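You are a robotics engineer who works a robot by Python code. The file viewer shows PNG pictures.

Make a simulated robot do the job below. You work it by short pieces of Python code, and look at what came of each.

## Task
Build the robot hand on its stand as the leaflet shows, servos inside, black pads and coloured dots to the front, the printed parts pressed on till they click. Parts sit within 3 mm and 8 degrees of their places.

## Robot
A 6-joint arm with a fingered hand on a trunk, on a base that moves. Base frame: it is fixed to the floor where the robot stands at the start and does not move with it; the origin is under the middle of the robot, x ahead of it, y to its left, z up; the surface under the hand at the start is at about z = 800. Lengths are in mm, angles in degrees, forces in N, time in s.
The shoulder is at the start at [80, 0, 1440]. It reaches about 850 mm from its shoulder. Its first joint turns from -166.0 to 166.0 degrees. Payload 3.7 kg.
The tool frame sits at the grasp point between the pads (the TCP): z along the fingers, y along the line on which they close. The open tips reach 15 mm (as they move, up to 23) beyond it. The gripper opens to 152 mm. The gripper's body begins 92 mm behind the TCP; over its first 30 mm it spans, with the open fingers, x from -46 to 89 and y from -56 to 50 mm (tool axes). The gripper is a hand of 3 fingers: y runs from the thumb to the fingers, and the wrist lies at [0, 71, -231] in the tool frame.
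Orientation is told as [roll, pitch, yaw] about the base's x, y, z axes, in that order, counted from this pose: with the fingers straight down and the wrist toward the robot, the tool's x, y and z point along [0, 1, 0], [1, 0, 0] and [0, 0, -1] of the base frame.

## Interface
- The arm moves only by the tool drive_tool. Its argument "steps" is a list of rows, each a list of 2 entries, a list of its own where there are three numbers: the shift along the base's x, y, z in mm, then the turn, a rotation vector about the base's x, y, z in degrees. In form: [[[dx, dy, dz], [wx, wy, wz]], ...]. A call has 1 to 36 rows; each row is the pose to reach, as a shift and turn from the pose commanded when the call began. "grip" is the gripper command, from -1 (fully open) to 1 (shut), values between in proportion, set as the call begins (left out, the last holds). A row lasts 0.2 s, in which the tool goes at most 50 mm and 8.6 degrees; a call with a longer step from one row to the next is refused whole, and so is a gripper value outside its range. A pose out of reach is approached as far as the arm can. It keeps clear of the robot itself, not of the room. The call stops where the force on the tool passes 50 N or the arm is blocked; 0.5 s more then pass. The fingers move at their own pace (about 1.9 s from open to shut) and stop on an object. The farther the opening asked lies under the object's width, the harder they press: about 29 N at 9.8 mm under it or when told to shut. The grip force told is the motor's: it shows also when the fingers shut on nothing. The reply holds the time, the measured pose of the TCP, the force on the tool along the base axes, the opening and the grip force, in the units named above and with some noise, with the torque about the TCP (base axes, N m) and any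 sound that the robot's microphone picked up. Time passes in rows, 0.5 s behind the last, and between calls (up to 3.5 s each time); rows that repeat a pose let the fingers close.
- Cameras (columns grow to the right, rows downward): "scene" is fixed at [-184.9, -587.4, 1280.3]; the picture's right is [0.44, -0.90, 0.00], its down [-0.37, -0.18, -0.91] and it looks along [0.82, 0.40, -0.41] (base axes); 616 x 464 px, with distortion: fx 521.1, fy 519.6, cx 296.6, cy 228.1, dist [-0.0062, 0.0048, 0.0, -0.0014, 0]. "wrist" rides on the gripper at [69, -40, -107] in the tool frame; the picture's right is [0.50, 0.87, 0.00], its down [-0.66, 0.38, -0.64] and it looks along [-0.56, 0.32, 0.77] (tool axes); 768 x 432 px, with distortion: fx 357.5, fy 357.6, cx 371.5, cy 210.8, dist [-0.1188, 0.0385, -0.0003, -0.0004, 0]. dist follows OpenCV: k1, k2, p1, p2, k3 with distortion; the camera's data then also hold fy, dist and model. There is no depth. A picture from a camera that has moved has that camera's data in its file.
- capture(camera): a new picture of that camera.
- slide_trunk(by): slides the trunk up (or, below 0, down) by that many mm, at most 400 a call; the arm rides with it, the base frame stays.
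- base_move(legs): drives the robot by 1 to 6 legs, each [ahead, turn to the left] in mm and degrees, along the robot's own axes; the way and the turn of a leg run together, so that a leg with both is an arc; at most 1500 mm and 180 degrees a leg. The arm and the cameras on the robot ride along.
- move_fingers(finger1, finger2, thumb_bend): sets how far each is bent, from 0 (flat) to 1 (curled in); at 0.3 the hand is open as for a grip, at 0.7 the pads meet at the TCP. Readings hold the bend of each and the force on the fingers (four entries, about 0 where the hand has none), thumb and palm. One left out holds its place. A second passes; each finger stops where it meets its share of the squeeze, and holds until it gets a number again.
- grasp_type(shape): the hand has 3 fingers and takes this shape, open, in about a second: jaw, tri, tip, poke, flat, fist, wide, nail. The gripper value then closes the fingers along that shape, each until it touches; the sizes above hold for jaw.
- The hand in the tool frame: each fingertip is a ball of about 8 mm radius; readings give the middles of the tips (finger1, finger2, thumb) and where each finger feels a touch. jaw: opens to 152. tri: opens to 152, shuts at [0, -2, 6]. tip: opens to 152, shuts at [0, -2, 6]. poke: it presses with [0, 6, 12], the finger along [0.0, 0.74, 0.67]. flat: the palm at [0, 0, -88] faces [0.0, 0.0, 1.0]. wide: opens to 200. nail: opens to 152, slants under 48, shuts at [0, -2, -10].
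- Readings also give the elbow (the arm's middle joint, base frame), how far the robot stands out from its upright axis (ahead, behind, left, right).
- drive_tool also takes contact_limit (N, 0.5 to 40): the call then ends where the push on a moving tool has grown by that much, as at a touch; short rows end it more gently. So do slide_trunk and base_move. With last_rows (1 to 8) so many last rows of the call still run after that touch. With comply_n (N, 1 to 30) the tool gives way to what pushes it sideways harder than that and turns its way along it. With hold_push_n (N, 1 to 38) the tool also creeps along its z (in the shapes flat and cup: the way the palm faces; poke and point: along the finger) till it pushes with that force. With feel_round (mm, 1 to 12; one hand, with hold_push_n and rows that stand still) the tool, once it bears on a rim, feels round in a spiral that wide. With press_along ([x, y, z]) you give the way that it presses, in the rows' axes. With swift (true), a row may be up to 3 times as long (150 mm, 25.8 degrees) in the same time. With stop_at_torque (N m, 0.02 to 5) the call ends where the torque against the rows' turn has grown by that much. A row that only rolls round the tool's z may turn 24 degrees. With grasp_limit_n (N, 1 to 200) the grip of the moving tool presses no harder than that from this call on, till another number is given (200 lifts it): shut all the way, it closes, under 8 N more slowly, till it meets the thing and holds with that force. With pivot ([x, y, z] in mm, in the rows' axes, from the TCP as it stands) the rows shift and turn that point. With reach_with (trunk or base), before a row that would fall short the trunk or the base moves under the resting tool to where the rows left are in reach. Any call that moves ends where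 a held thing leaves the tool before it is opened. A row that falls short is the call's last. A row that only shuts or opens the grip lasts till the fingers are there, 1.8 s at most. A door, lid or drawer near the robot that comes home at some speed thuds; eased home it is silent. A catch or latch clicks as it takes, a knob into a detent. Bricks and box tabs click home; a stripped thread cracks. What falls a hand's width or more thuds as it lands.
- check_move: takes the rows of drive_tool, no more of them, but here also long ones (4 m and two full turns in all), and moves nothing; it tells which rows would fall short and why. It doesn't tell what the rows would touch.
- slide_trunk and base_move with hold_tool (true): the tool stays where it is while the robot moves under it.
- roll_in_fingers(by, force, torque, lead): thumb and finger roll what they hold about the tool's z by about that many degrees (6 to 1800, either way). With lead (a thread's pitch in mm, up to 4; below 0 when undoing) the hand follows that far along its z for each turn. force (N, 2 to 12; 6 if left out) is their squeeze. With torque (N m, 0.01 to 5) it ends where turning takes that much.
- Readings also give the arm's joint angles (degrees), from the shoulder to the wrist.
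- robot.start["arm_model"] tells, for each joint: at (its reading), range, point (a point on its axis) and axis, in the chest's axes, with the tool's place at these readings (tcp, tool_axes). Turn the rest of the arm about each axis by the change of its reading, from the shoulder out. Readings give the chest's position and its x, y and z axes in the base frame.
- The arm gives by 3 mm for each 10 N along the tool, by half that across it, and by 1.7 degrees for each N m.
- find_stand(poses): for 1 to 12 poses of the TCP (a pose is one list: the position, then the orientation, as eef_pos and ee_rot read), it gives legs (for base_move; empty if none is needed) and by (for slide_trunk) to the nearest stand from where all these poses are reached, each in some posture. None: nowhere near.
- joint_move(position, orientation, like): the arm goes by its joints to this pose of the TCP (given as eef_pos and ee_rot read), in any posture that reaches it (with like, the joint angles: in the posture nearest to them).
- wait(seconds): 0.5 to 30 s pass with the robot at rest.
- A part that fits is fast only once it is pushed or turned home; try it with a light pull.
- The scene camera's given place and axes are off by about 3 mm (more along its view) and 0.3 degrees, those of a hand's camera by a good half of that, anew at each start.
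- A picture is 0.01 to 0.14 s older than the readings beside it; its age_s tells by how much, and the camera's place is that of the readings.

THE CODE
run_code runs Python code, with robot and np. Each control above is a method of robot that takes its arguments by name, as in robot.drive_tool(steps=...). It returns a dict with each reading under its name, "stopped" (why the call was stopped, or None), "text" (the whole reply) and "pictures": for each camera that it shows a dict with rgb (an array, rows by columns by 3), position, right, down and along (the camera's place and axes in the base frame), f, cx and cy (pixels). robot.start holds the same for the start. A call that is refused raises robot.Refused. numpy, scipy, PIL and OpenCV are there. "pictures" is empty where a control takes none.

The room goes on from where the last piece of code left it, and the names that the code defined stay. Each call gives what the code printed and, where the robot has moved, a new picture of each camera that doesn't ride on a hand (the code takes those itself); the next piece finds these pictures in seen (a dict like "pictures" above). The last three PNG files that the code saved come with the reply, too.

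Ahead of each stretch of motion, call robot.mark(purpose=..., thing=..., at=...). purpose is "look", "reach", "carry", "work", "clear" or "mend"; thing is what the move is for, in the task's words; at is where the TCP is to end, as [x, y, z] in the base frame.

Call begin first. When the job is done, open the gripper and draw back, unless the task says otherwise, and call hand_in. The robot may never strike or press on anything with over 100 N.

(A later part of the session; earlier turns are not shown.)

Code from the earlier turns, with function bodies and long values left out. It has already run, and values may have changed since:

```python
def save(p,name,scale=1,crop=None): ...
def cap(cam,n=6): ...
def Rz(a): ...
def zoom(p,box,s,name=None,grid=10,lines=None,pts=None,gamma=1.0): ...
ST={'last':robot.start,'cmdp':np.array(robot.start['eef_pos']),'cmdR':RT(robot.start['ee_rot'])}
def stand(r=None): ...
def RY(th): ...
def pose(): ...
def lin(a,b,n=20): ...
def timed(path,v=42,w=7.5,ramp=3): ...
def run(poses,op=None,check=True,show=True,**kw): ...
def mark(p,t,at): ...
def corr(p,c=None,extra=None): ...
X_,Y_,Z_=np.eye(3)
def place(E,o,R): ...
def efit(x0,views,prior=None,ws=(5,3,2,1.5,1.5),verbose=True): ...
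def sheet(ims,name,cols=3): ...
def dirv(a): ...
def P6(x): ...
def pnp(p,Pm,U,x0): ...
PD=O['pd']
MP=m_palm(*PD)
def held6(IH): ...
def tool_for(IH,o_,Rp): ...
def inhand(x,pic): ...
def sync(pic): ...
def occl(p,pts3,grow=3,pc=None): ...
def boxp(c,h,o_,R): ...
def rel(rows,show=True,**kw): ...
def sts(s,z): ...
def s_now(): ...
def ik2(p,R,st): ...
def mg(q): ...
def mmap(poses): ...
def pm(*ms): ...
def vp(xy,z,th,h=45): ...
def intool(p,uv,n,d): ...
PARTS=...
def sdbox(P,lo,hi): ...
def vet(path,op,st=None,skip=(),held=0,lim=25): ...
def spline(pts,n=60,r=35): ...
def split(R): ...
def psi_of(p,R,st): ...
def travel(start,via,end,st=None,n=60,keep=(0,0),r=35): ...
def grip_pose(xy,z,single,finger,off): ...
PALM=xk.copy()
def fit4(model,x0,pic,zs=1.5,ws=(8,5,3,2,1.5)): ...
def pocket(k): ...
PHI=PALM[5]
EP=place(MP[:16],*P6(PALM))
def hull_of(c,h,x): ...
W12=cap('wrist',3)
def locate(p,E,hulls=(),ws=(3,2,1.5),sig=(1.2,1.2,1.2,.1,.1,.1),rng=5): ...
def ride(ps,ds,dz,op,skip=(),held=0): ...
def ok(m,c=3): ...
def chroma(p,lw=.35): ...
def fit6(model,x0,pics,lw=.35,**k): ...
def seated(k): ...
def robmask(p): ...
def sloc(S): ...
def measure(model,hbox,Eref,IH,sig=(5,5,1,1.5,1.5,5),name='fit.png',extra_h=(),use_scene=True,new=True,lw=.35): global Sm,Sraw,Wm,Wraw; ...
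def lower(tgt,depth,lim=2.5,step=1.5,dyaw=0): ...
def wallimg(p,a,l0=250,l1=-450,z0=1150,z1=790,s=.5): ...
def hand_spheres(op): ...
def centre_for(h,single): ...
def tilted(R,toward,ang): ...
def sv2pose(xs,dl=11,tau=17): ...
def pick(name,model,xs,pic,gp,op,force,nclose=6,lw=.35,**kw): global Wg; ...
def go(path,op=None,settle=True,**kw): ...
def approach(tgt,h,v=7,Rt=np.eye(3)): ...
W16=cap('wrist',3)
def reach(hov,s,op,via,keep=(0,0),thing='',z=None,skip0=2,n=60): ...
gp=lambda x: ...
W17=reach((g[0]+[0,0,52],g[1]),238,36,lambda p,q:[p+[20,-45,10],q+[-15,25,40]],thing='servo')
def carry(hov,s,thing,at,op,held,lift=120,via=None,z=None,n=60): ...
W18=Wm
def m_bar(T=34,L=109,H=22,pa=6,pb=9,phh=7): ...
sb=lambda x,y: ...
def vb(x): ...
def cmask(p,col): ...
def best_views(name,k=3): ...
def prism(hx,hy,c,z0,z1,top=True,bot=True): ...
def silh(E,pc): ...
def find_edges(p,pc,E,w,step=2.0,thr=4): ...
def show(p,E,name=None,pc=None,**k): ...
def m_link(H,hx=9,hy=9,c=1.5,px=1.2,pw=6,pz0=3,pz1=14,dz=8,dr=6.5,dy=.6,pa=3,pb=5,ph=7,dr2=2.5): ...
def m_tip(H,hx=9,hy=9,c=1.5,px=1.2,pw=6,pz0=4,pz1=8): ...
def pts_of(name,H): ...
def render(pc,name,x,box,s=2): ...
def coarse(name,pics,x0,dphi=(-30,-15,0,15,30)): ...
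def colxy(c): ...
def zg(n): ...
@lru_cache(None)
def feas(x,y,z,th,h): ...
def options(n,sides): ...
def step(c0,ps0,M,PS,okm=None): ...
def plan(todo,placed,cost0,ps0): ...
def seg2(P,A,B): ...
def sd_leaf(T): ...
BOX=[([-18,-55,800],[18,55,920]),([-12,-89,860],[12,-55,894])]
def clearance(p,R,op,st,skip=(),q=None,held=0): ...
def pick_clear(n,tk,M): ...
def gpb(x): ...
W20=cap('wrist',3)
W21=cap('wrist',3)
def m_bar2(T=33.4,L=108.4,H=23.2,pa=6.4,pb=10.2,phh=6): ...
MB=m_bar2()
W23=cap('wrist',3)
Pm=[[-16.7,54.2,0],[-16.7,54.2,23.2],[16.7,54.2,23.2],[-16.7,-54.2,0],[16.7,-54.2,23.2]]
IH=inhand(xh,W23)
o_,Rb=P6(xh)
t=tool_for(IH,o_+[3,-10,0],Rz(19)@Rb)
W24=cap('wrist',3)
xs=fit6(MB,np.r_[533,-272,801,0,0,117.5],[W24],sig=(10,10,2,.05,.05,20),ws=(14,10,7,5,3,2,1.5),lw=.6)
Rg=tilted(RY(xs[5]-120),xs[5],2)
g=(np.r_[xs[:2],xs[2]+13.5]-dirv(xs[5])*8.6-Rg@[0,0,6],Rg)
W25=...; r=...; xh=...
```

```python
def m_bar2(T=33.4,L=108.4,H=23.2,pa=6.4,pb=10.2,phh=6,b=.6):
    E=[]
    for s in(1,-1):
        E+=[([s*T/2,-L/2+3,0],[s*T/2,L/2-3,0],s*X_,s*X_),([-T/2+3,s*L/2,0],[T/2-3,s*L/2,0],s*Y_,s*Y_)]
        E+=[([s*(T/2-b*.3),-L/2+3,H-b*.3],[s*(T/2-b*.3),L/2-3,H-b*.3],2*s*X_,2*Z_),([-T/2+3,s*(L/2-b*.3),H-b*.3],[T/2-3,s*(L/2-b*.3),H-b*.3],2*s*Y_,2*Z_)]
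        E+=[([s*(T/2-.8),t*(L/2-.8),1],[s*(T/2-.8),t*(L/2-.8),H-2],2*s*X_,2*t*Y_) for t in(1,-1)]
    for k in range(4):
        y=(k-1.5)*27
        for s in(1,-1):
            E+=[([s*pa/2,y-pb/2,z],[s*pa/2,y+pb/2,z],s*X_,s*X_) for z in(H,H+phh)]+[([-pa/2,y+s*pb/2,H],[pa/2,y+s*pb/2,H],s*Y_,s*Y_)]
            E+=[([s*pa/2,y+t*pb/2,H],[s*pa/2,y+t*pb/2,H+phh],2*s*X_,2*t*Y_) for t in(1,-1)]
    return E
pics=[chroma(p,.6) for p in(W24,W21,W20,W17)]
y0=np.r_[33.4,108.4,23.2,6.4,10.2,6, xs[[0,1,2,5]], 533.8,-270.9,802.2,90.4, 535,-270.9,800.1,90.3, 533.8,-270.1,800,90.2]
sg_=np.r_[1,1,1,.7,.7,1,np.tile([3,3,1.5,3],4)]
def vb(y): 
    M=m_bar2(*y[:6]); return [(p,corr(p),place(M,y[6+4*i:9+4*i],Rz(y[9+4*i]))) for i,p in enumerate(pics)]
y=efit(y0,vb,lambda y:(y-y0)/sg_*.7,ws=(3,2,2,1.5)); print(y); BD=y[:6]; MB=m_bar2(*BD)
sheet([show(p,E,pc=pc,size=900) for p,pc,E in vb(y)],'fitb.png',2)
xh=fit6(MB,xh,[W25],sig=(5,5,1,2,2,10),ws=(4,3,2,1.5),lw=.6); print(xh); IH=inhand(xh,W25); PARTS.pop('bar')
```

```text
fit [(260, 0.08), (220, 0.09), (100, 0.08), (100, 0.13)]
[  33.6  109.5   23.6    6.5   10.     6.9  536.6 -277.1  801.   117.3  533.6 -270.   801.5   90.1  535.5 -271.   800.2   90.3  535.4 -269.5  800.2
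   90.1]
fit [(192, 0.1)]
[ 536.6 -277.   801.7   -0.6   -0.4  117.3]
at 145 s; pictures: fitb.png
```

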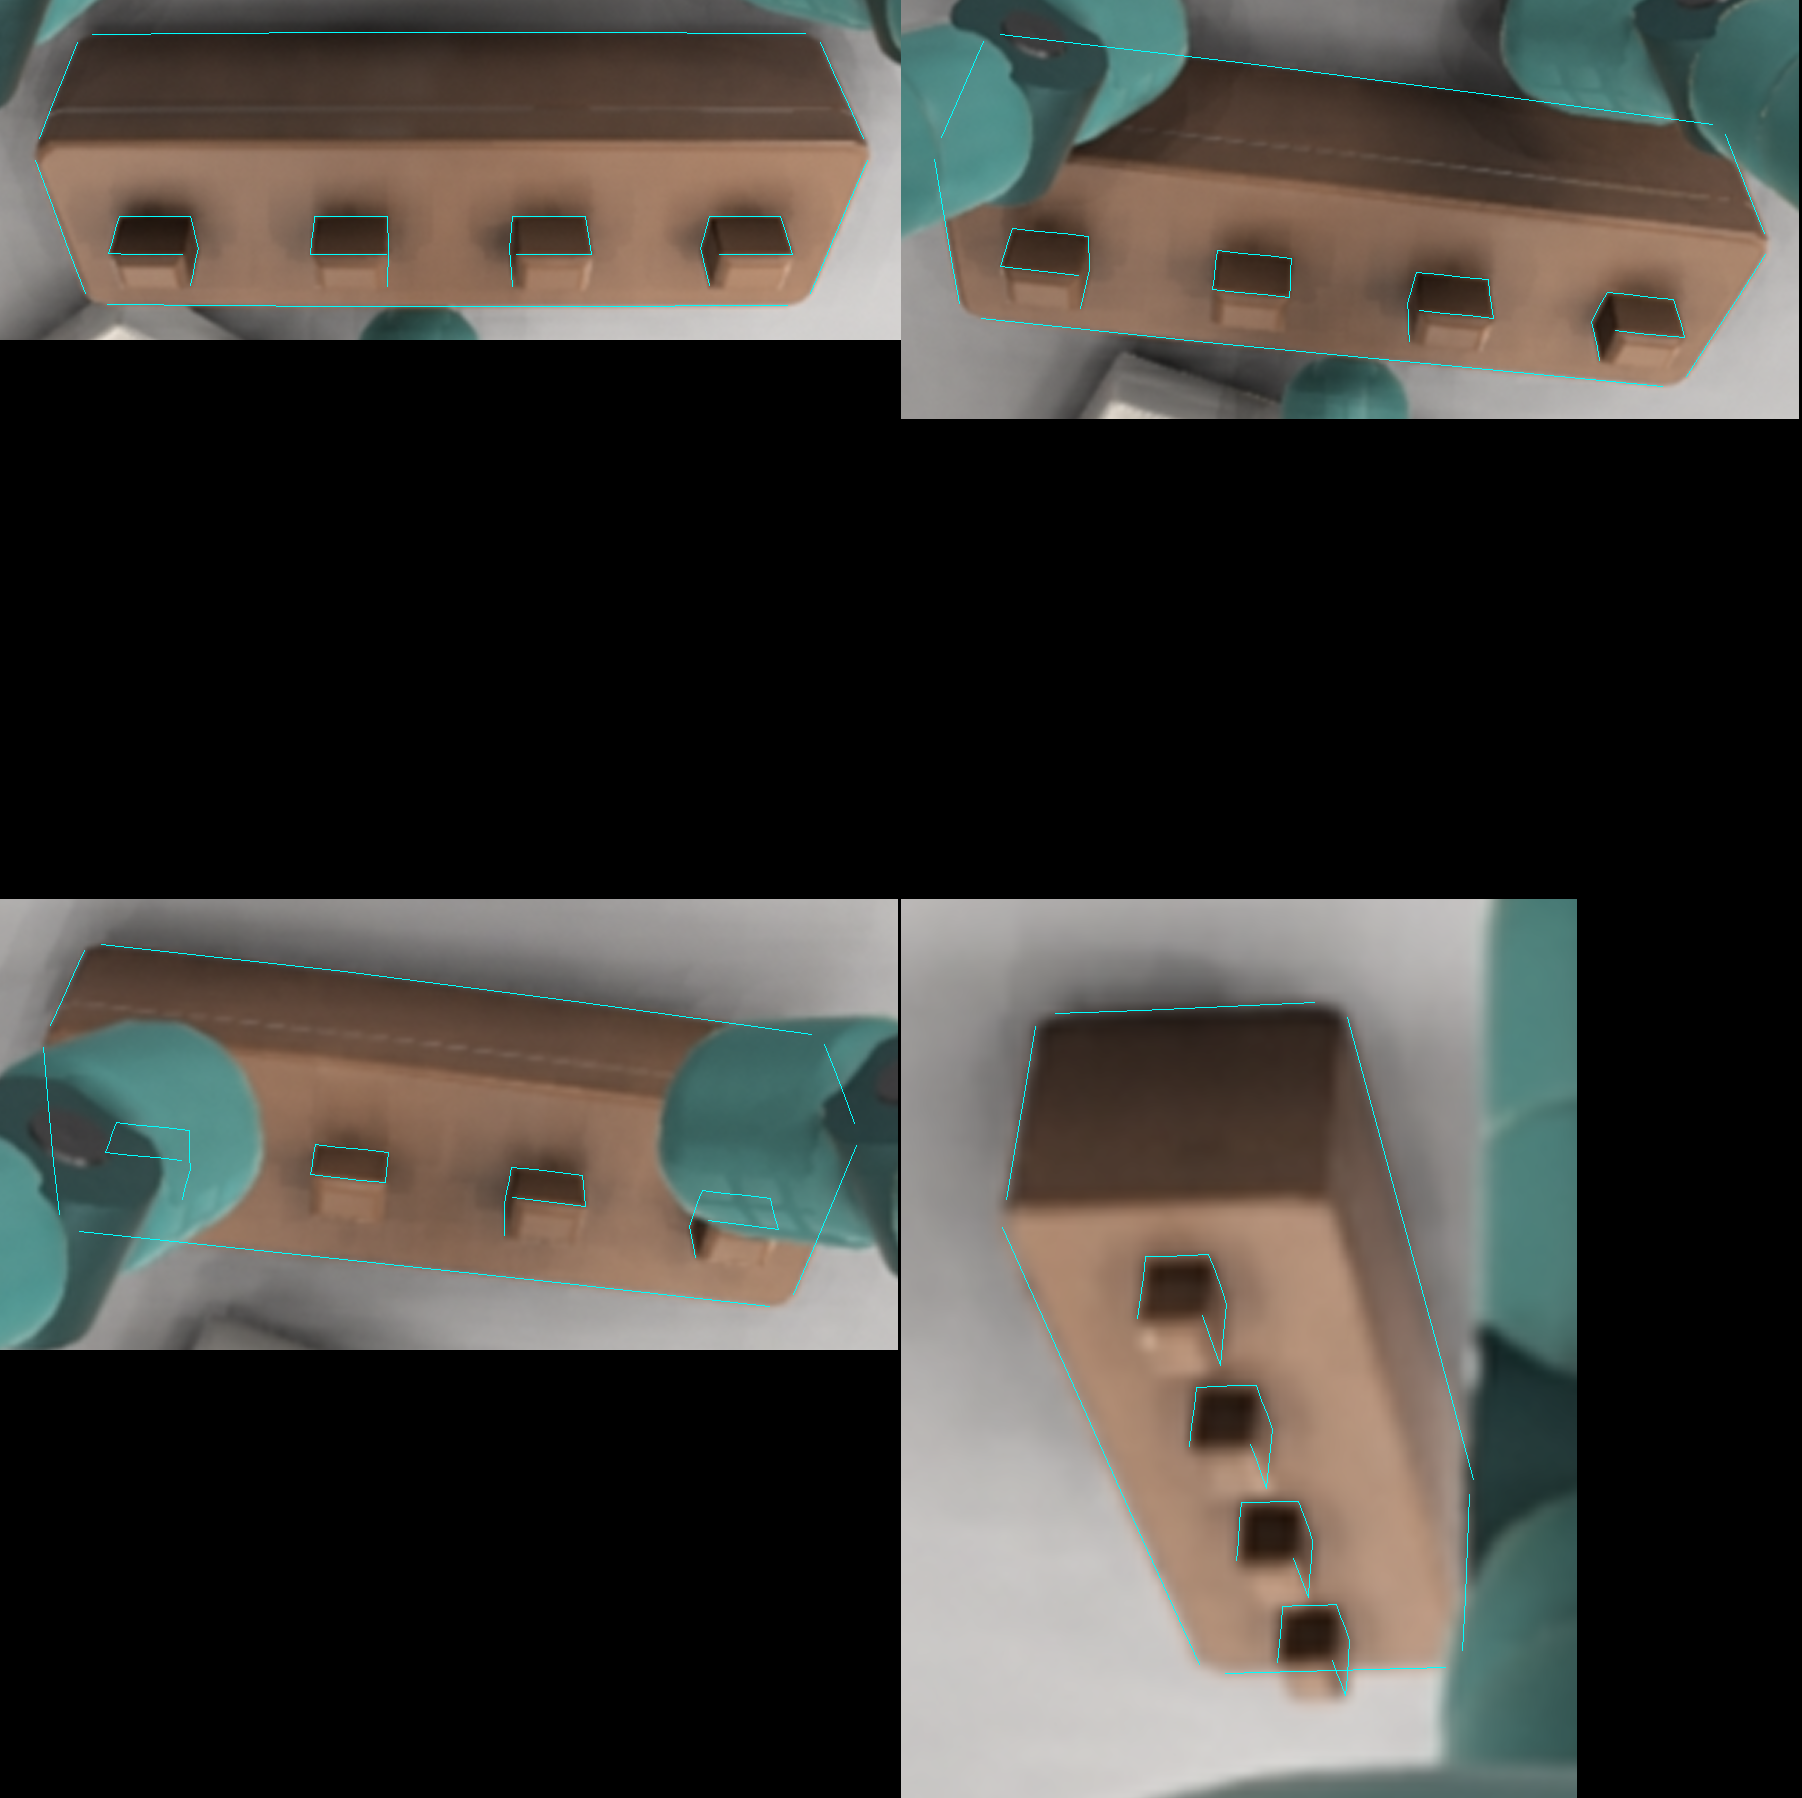

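View /workdir/runs/start0/fitb.png

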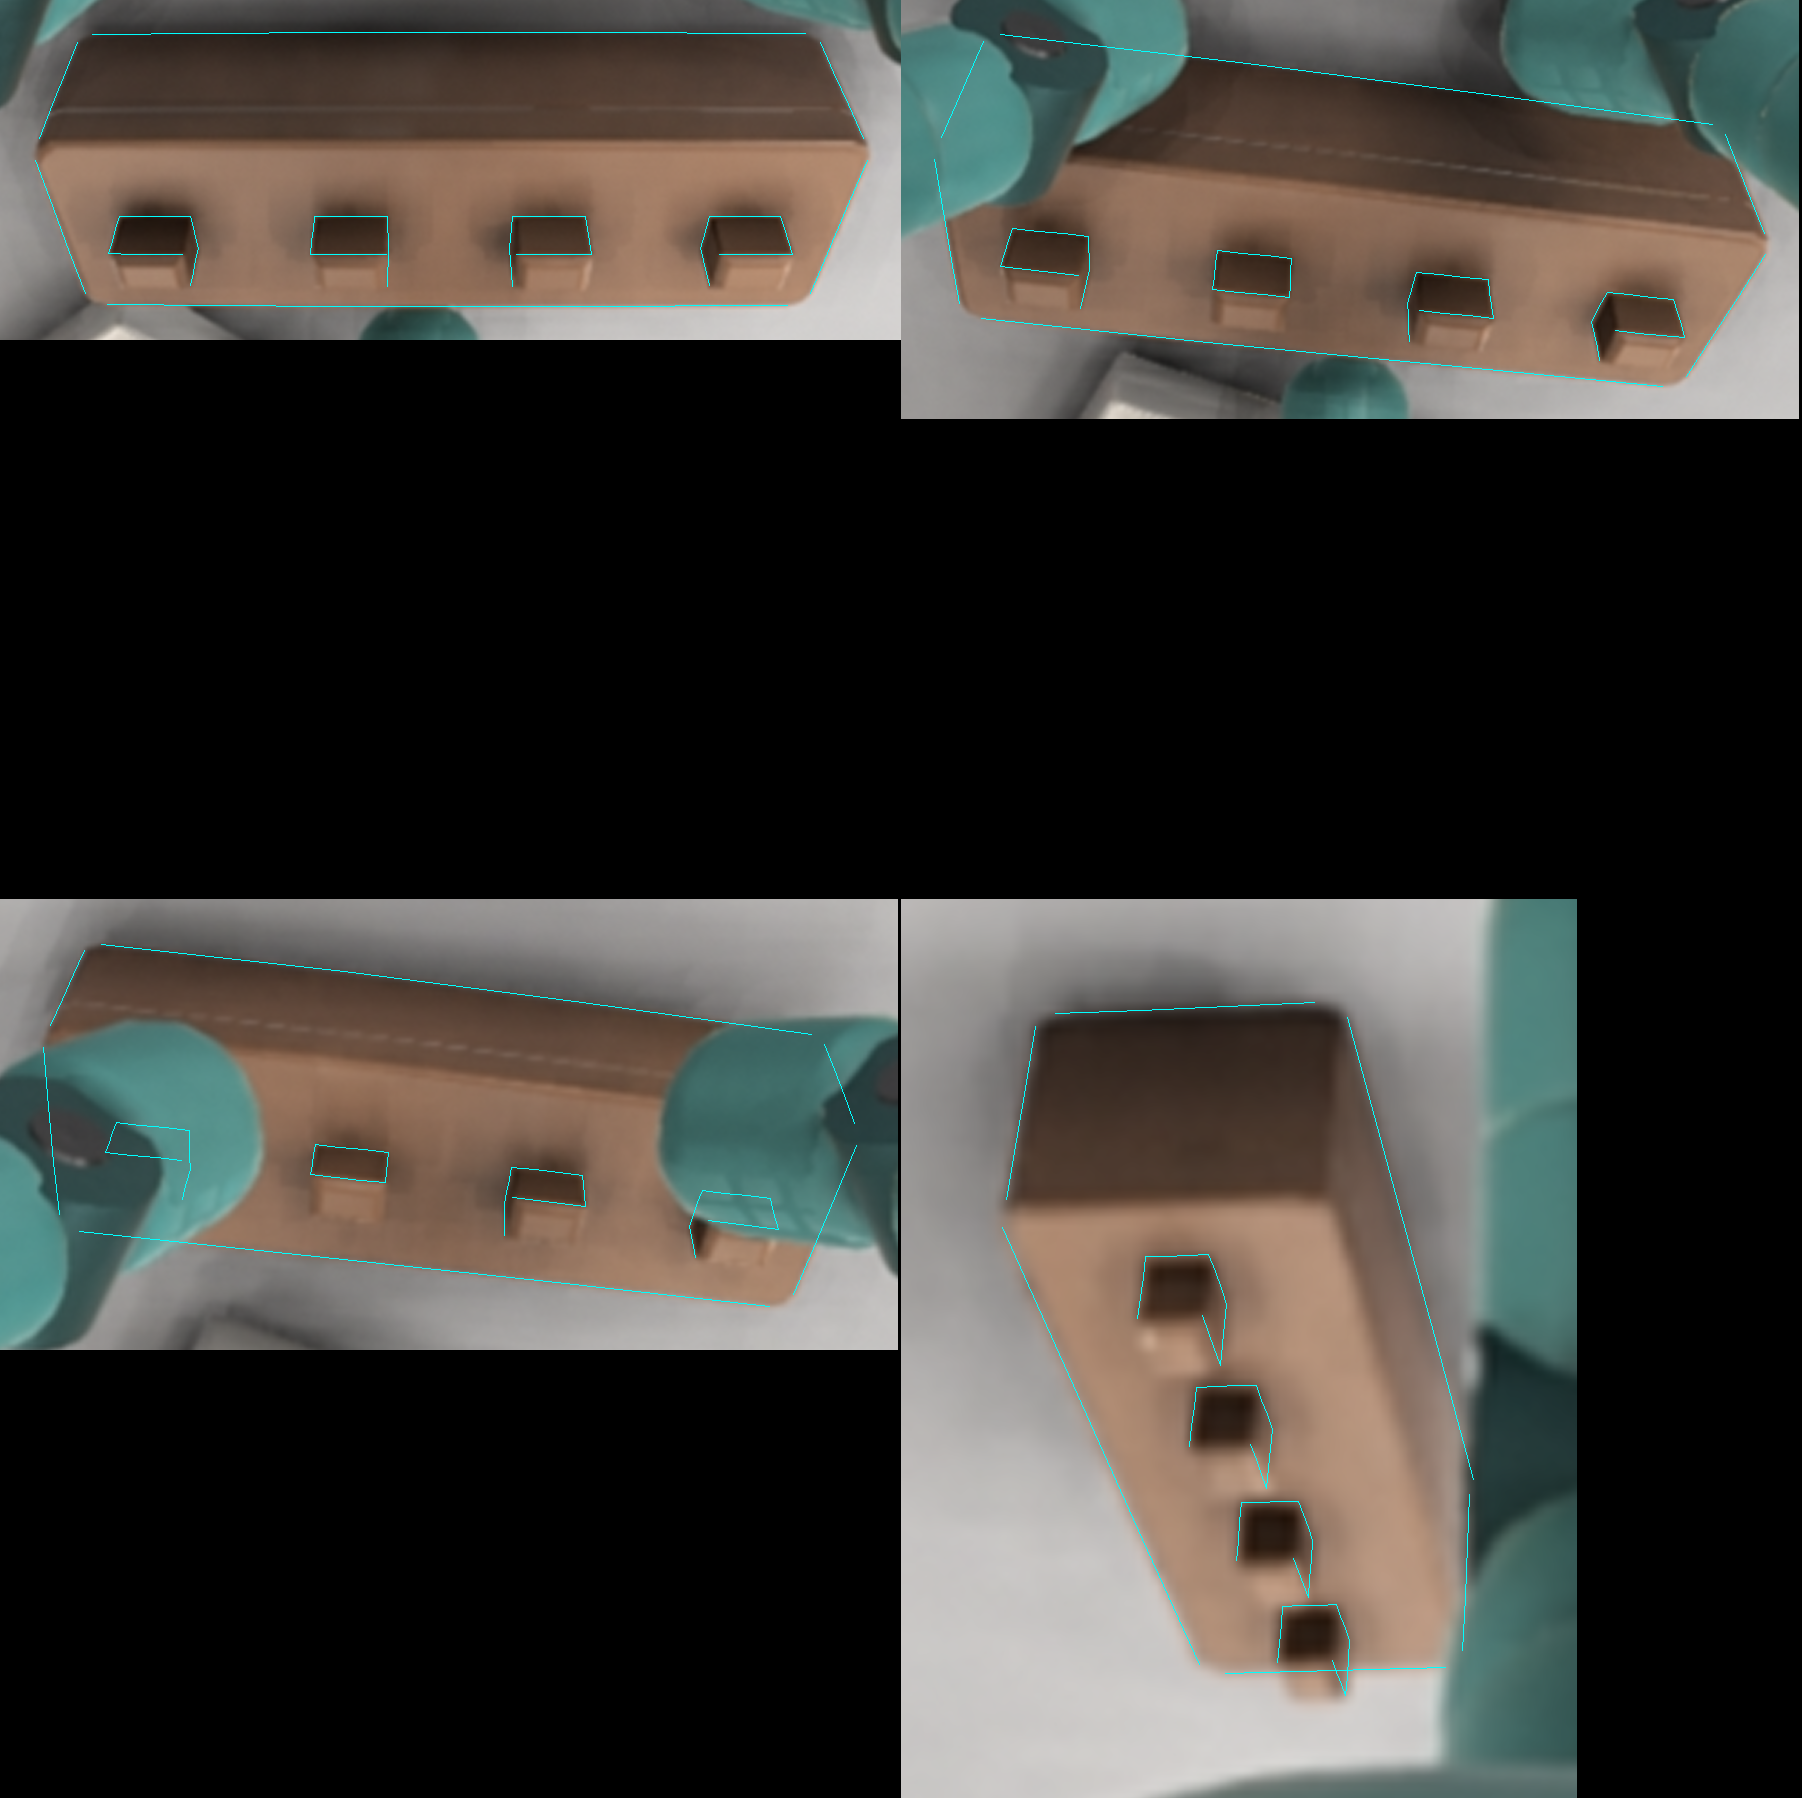

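```python
PHI_T=PHI; o_,Rp=P6(PALM); PT=o_+Rp@[0,0,PD[0]]
hov=tool_for(IH,PT+[0,0,30],Rz(PHI)); print(hov[0],split(hov[1]),ik2(*hov,stand()))
p,R=pose(); mark('carry','knuckle bar',hov[0]-[0,0,30])
path=travel((p,R),[p+[0,0,150],hov[0]+[-3,-20,22]],hov,keep=(50,8),r=40); ok(vet(path[2:],44),0)
# bar against the built part
cl=[min((sdbox((boxp([0,0,12],[17,55,12],pp+RR@IH[0],RR@IH[1])-[*PALM[:2],0])@Rz(PHI),*b)).min() for b in BOX) for pp,RR in path]; print(min(cl))
go(path,v=36)
W26=cap('wrist',3); S11=cap('scene',8); save(W26,'w.png',2)
W16l=locate(W16,EP[12:]); zoom(W16l,(170,0,520,150),5,'a.png',lines=[np.array([[x,y,PD[0]] for x,y in((17,54.7),(17,-54.7),(-17,-54.7),(-17,54.7),(17,54.7))])@Rp.T+o_])
```

```text
[ 558.4 -134.1  951.9] (array([1. , 2.8, 0. ]), np.float64(39.98944188511325)) [  -4.8    8.1  120.2   34.6 -104.7  138.5]
turn 42 lean 0
vet: joint margin 7, largest joint step 1, {'table': 18, 'built': 17}
13.353116805101195
t 147.6 pos [559.3, -136.3, 952.5] rot [-2.5, -1.9, -139.6] F [-0.3, -0.2, 0.1] T [0.02, 0.0, -0.03] w 43.2 gf 9.7 ff [6.4, 10.3, 0.0, 0.0, 3.7, 0.0] stop None
   >> ['touch: [[15.6, 15.1, 6.4], [-23.4, 14.2, 6.4], [-4.9, -22.7, 5.4]]', "joints allow a turn about the tool's z of: [40.0, -20.0]"]
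fit [(48, 0.08)]
 cam shift [ 0.15  0.3   0.27  0.    0.   -0.01]
at 148 s; pictures: scene, w.png, a.png
```

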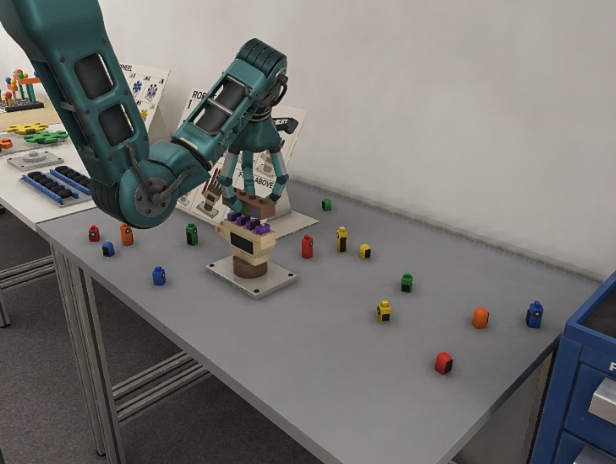

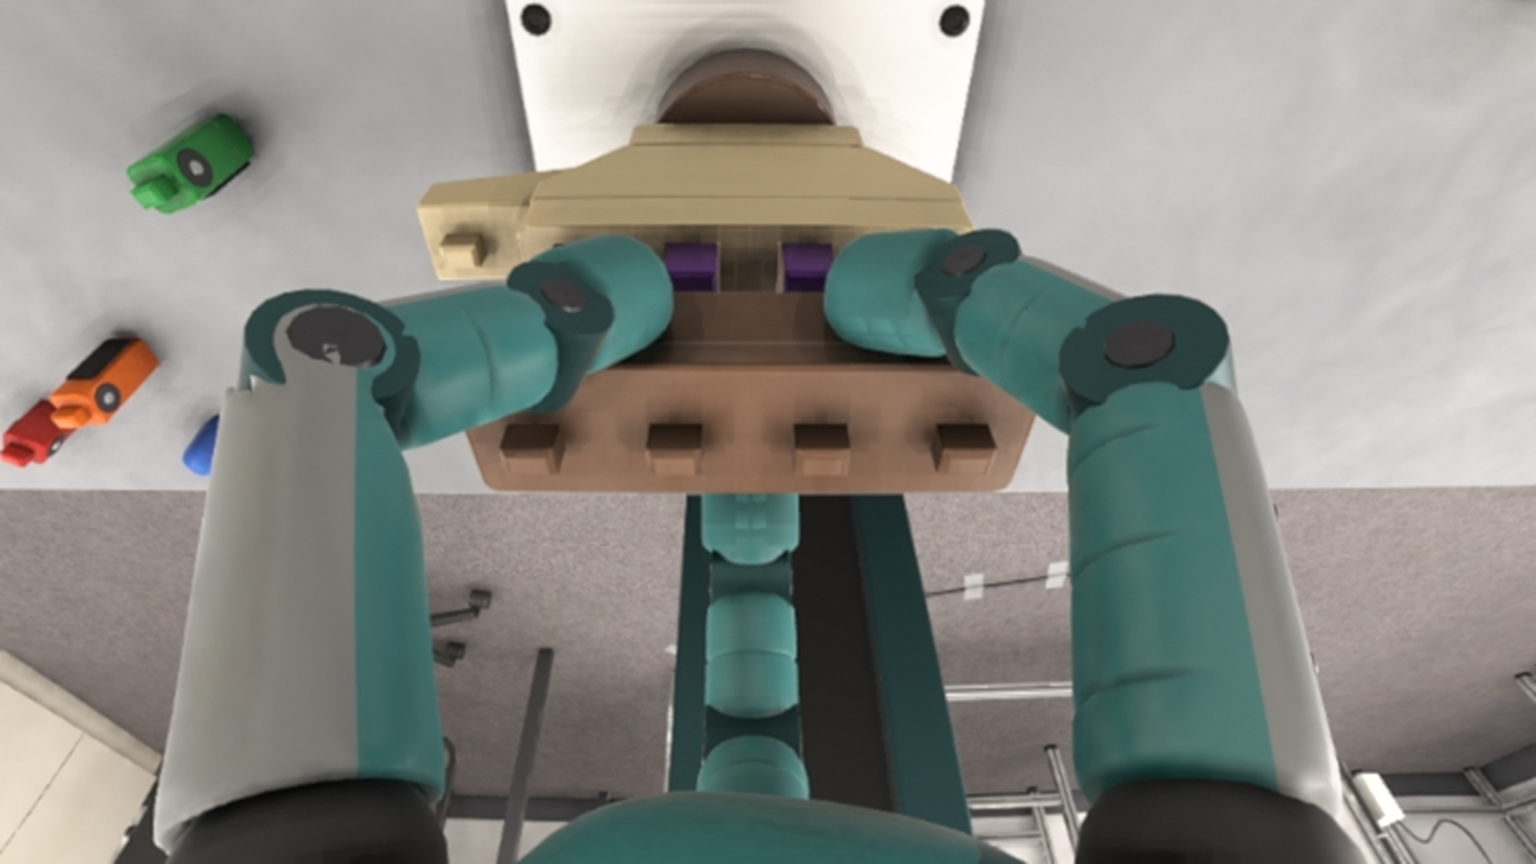

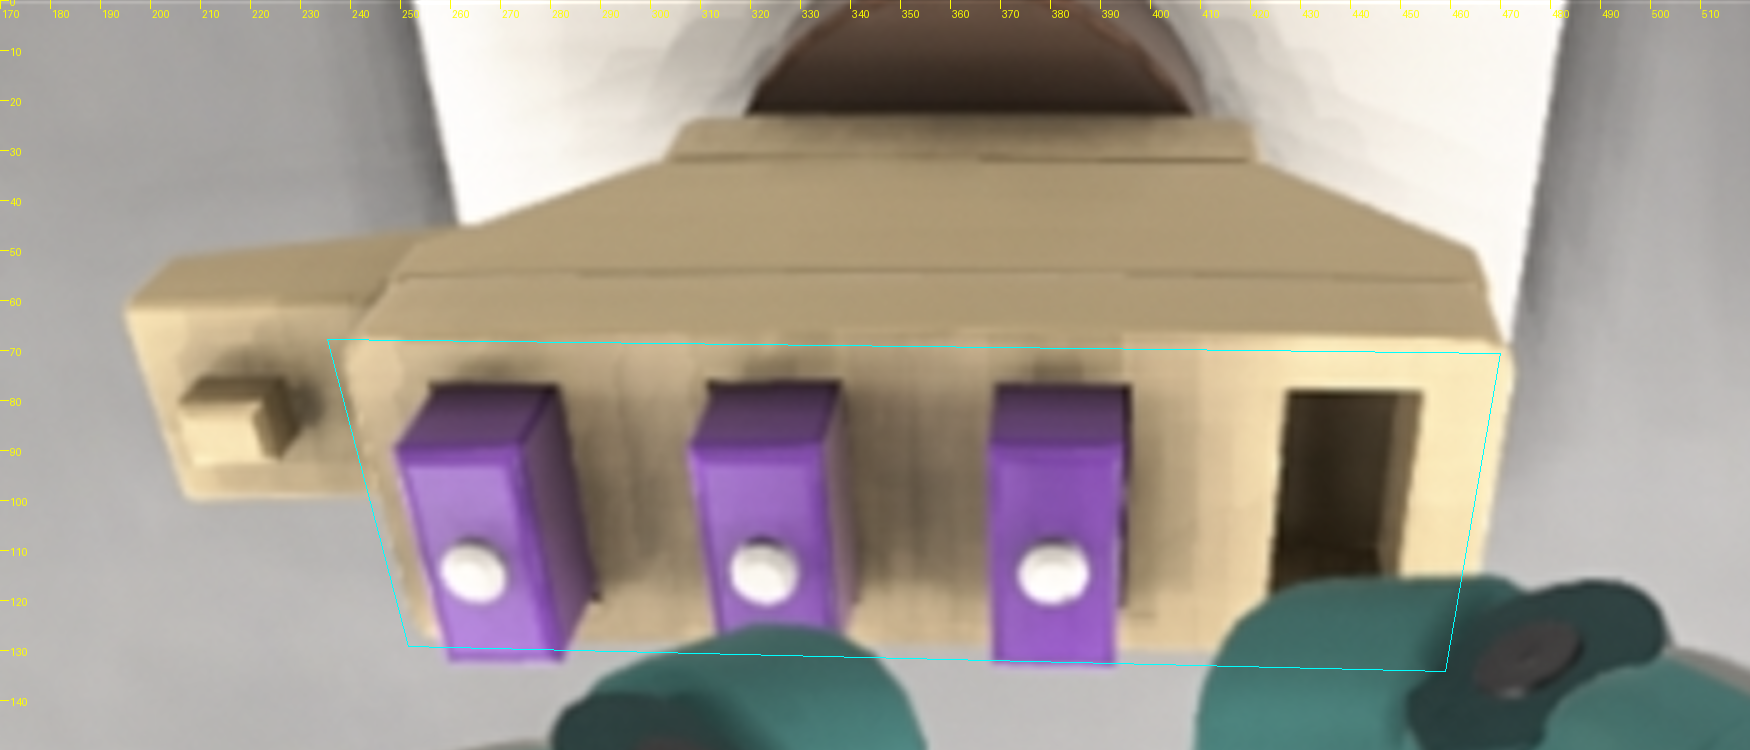

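```python
def peg(y,z,pa=6.5,pb=10,h=6.9):
    E=[]
    for s in(1,-1):
        E+=[([s*pa/2,y-pb/2,zz],[s*pa/2,y+pb/2,zz],s*X_,s*X_) for zz in(z,z+h)]+[([-pa/2,y+s*pb/2,zz],[pa/2,y+s*pb/2,zz],s*Y_,s*Y_) for zz in(z,z+h)]
        E+=[([s*pa/2,y+t*pb/2,z],[s*pa/2,y+t*pb/2,z+h],2*s*X_,2*t*Y_) for t in(1,-1)]
    return E
def m_out(hx=16.8,hy=54.7,bx=16.5,by=35,z1=15,z2=43,tz=46,ty=-88,tx=10.5,py=-77,tz0=36):
    H=PD[0]; E=[]
    for s in(1,-1):
        E+=[([s*bx,-by+3,0],[s*bx,by-3,0],s*X_,s*X_),([s*hx,by,z1],[s*hx,hy,z2],2*s*X_,2*np.array([0,.81,-.58])),([s*hx,-by,z1],[s*hx,-by-10,z1+14],2*s*X_,2*np.array([0,-.81,-.58]))]
        E+=[([s*(hx-.8),hy-.8,z2+2],[s*(hx-.8),hy-.8,H-2],2*s*X_,2*Y_),([s*(hx-.2),-hy+3,H-.2],[s*(hx-.2),hy-3,H-.2],2*s*X_,2*Z_)]
        E+=[([s*tx,ty+1,tz],[s*tx,-66,tz],s*X_,Z_),([s*tx,ty,tz0],[s*tx,ty,tz],2*s*X_,-2*Y_)]
    E+=[([-hx+3,hy-.2,H-.2],[hx-3,hy-.2,H-.2],2*Y_,2*Z_),([-tx+1,ty,tz],[tx-1,ty,tz],-Y_,Z_)]
    return E+peg(py,tz)
def back_edges(ks): return [e for k in ks for e in MP[4*k:4*k+4] if e[0][0]<0 and e[1][0]<0]
refs=[(W16,list(MP[12:16])+back_edges([0,1,2])),(W26,back_edges([1,2])),(W18,list(MP[12:16])),(W12,list(MP[0:4])+list(MP[8:16]))]
hull26=hull_of([0,0,12],[17,55,12],held6(IH))
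pics=[chroma(occl(p,[hull26] if p is W26 else []),.8) for p,_ in refs]
y0=np.r_[16.8,54.7,16.5,35,15,43,46,-88,10.5,-77,36, .15,.3,.27, 0,0,0, 0,0,0, .56,2.58,.18]; sg_=np.r_[.5,.7,1,2,3,3,3,3,1,3,4,np.ones(12)*1.2]
def vb(y):
    M=m_out(*y[:11]); return [(p,corr(p,None,np.r_[y[11+3*i:14+3*i],0,0,0]),place((M if i in(0,1) else M[:5]+M[7:12]+M[14:15])+refs[i][1],o_,Rp)) for i,p in enumerate(pics)]
y=efit(y0,vb,lambda y:(y-y0)/sg_*.7,ws=(6,5,4,3,2,2,1.5)); print(y)
sheet([show(p,E,pc=pc,size=950) for p,pc,E in vb(y)[:3]],'fitp.png',2)
```

```text
fit [(245, 0.13), (158, 0.18), (105, 0.1), (211, 0.14)]
[ 17.1  55.1  17.   34.8  17.2  42.4  42.6 -88.3  11.4 -78.3  36.    0.2   0.3   0.    0.    2.   -0.4  -0.1   0.1  -0.4   0.5   2.6   0.1]
at 148 s; pictures: fitp.png
```

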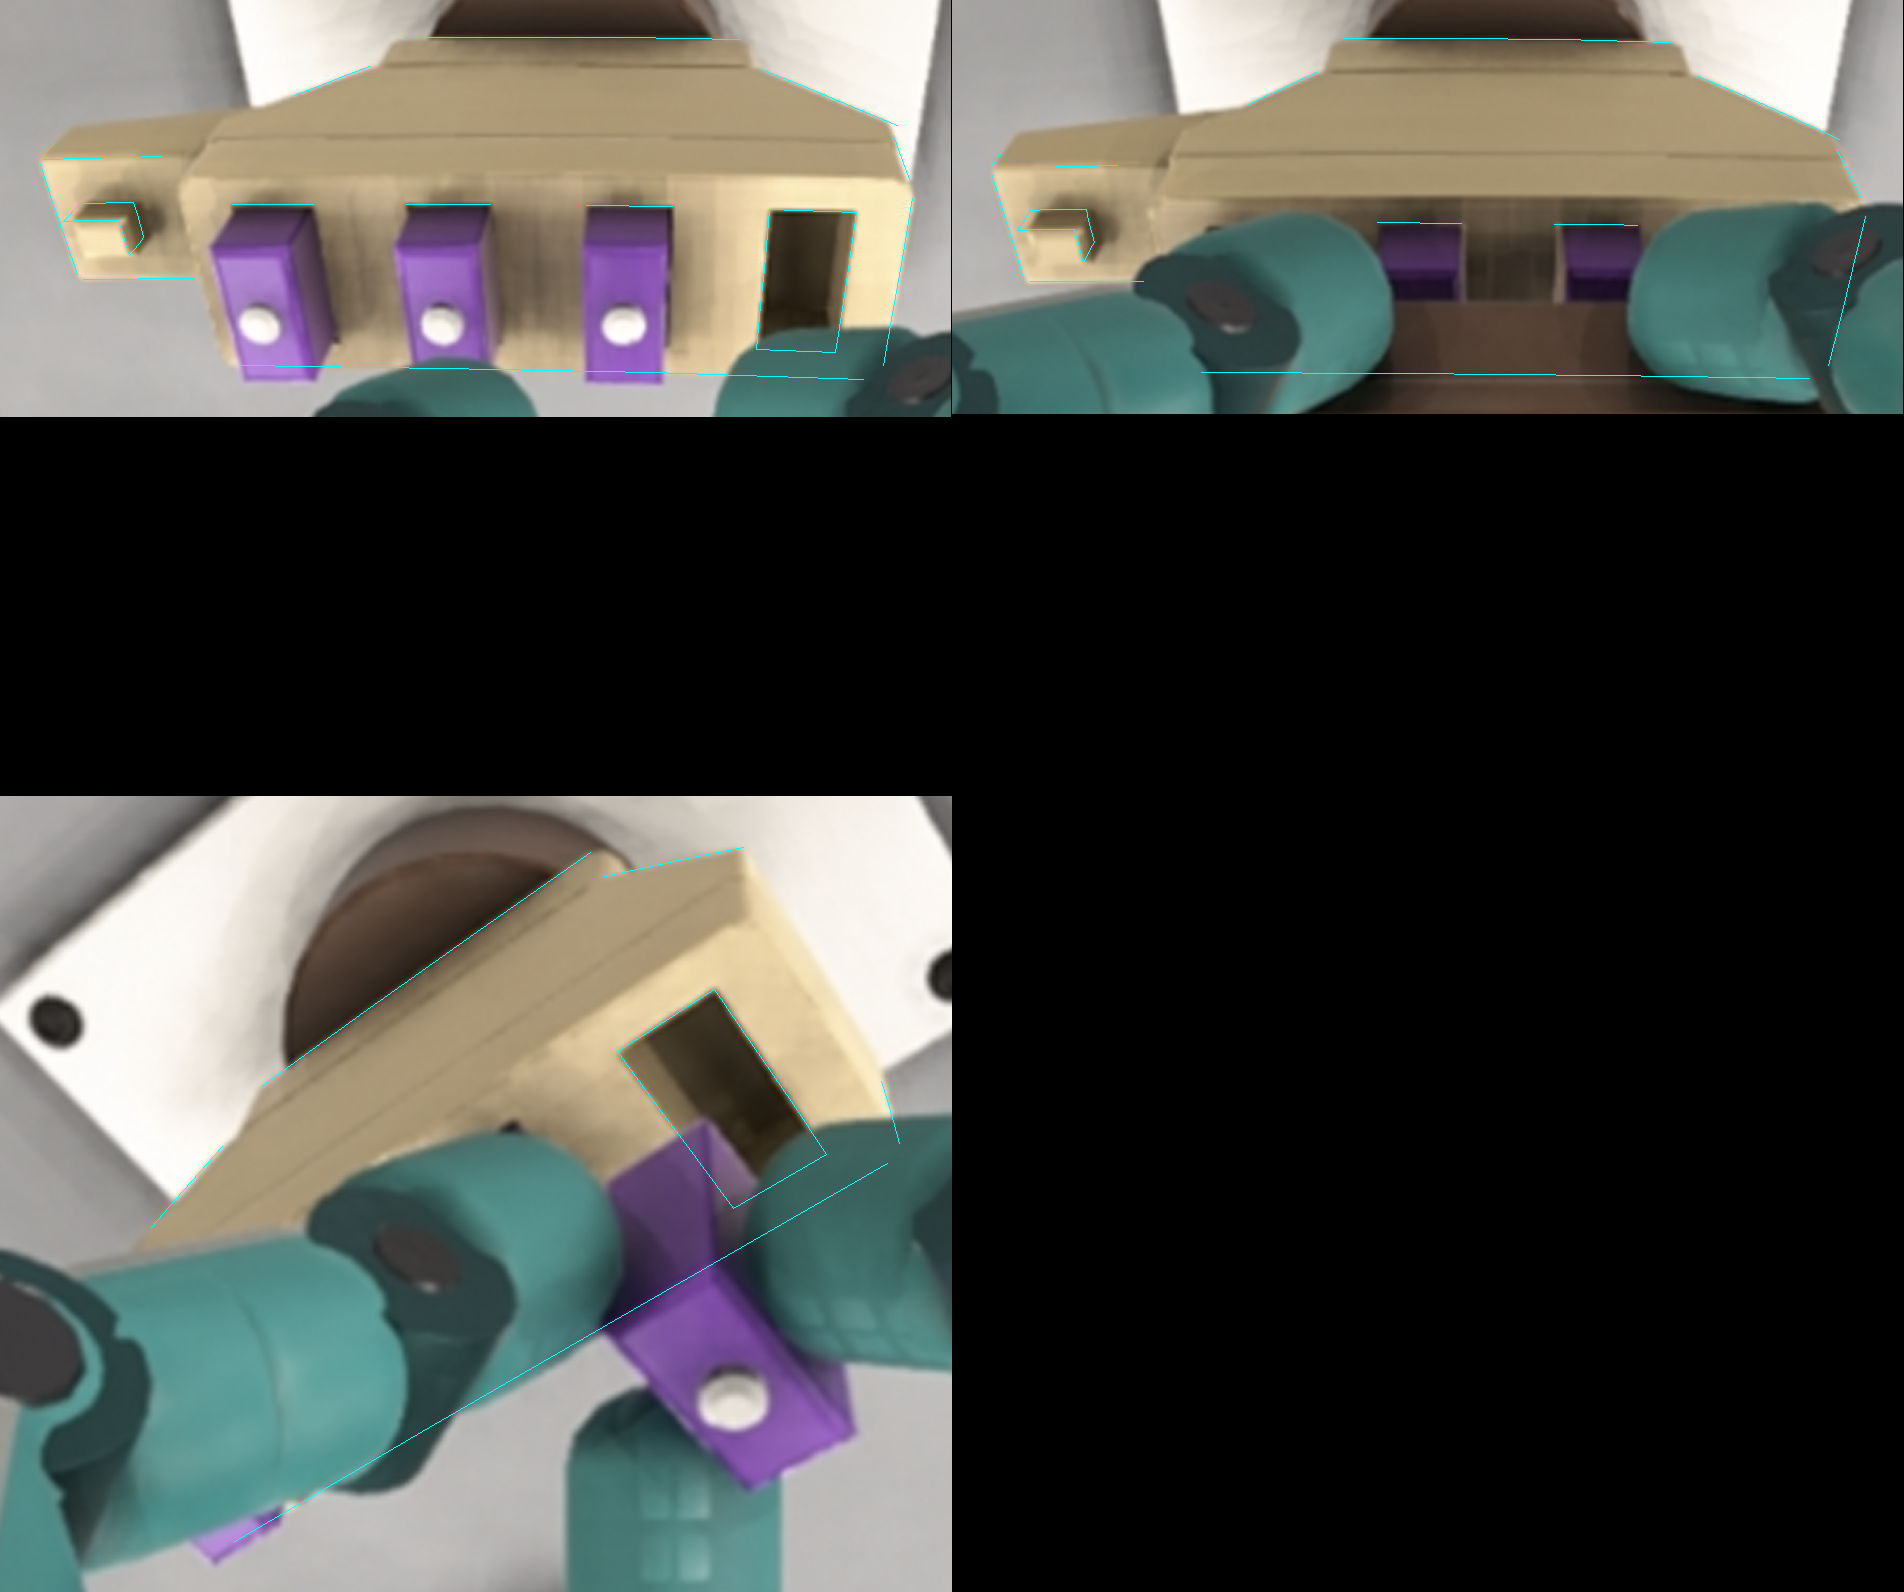

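View /workdir/runs/start0/fitp.png

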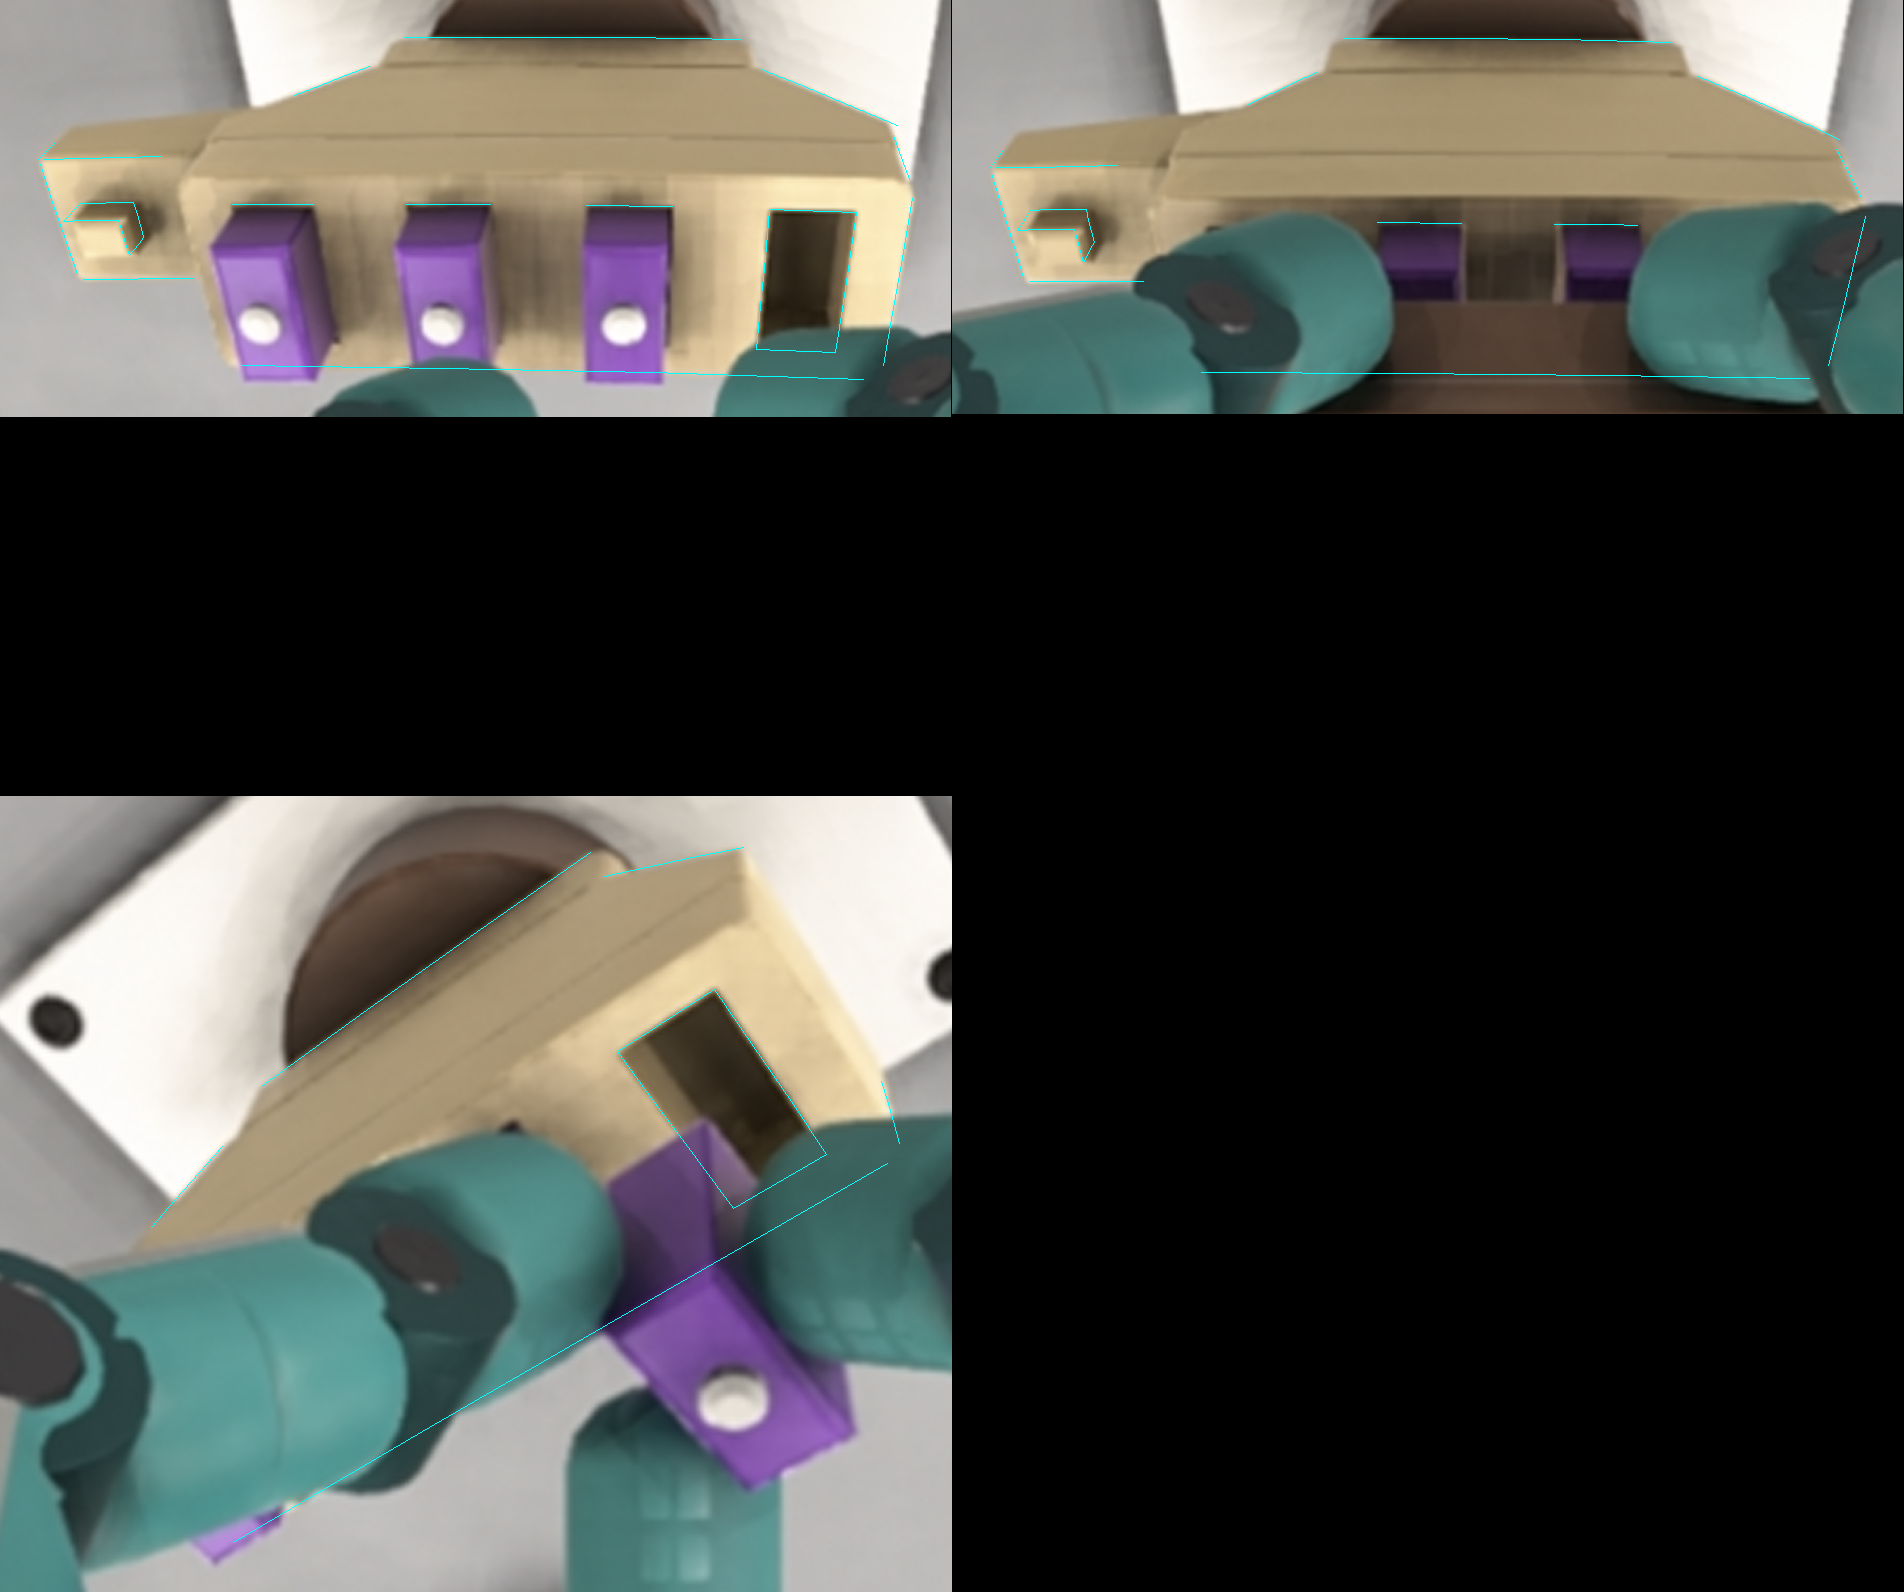

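```python
OD=y[:11]; MO=m_out(*OD); EO=place(MO[:14]+MO[14:16]+back_edges([1,2]),o_,Rp)
_locate=locate
def locate(p,E,hulls=(),**k):
    q=_locate(chroma(p,.8),silh(E,corr(p)),hulls,**k); q.pop('lin'); return q
HB=([0,0,12],[17,55,12])
xh,IH=measure(MB,HB,EO,IH,lw=.6,name='fit0.png'); print(PT-xh[:3],IH[0])
Rtp=Rp@Rz(-PHI)
approach(PT,17.5,Rt=Rtp)
xh,IH=measure(MB,HB,EO,IH,lw=.6); print(PT-xh[:3],IH[0],PALM)
```

```text
fit [(137, 0.13)]
 cam shift [ 0.06  1.6  -0.22  0.02  0.02 -0.12]
 wrist only [ 550.8 -130.7  935.2   -0.3   -0.   160.2]
fit [(188, 0.13), (51, 0.27), (51, 0.27)]
 both [ 550.5 -130.6  935.1   -0.2    0.3  160.2]
[ -1.2   0.5 -31.7] [-8.3  3.9 19.2]
fit [(118, 0.09)]
 cam shift [ 1.3   0.43 -0.33  0.01 -0.03 -0.01]
 wrist only [ 550.2 -129.   920.    -0.1   -0.4  159.7]
fit [(189, 0.1), (55, 0.11), (55, 0.11)]
 both [ 550.  -129.   919.9   -0.    -0.3  159.6]
[ -0.7  -1.1 -16.6] [-8.2  3.8 19.1] [ 549.3 -130.6  840.1   -0.4    0.1  159.8]
at 149 s; pictures: scene, fit0.png, fit.png
```

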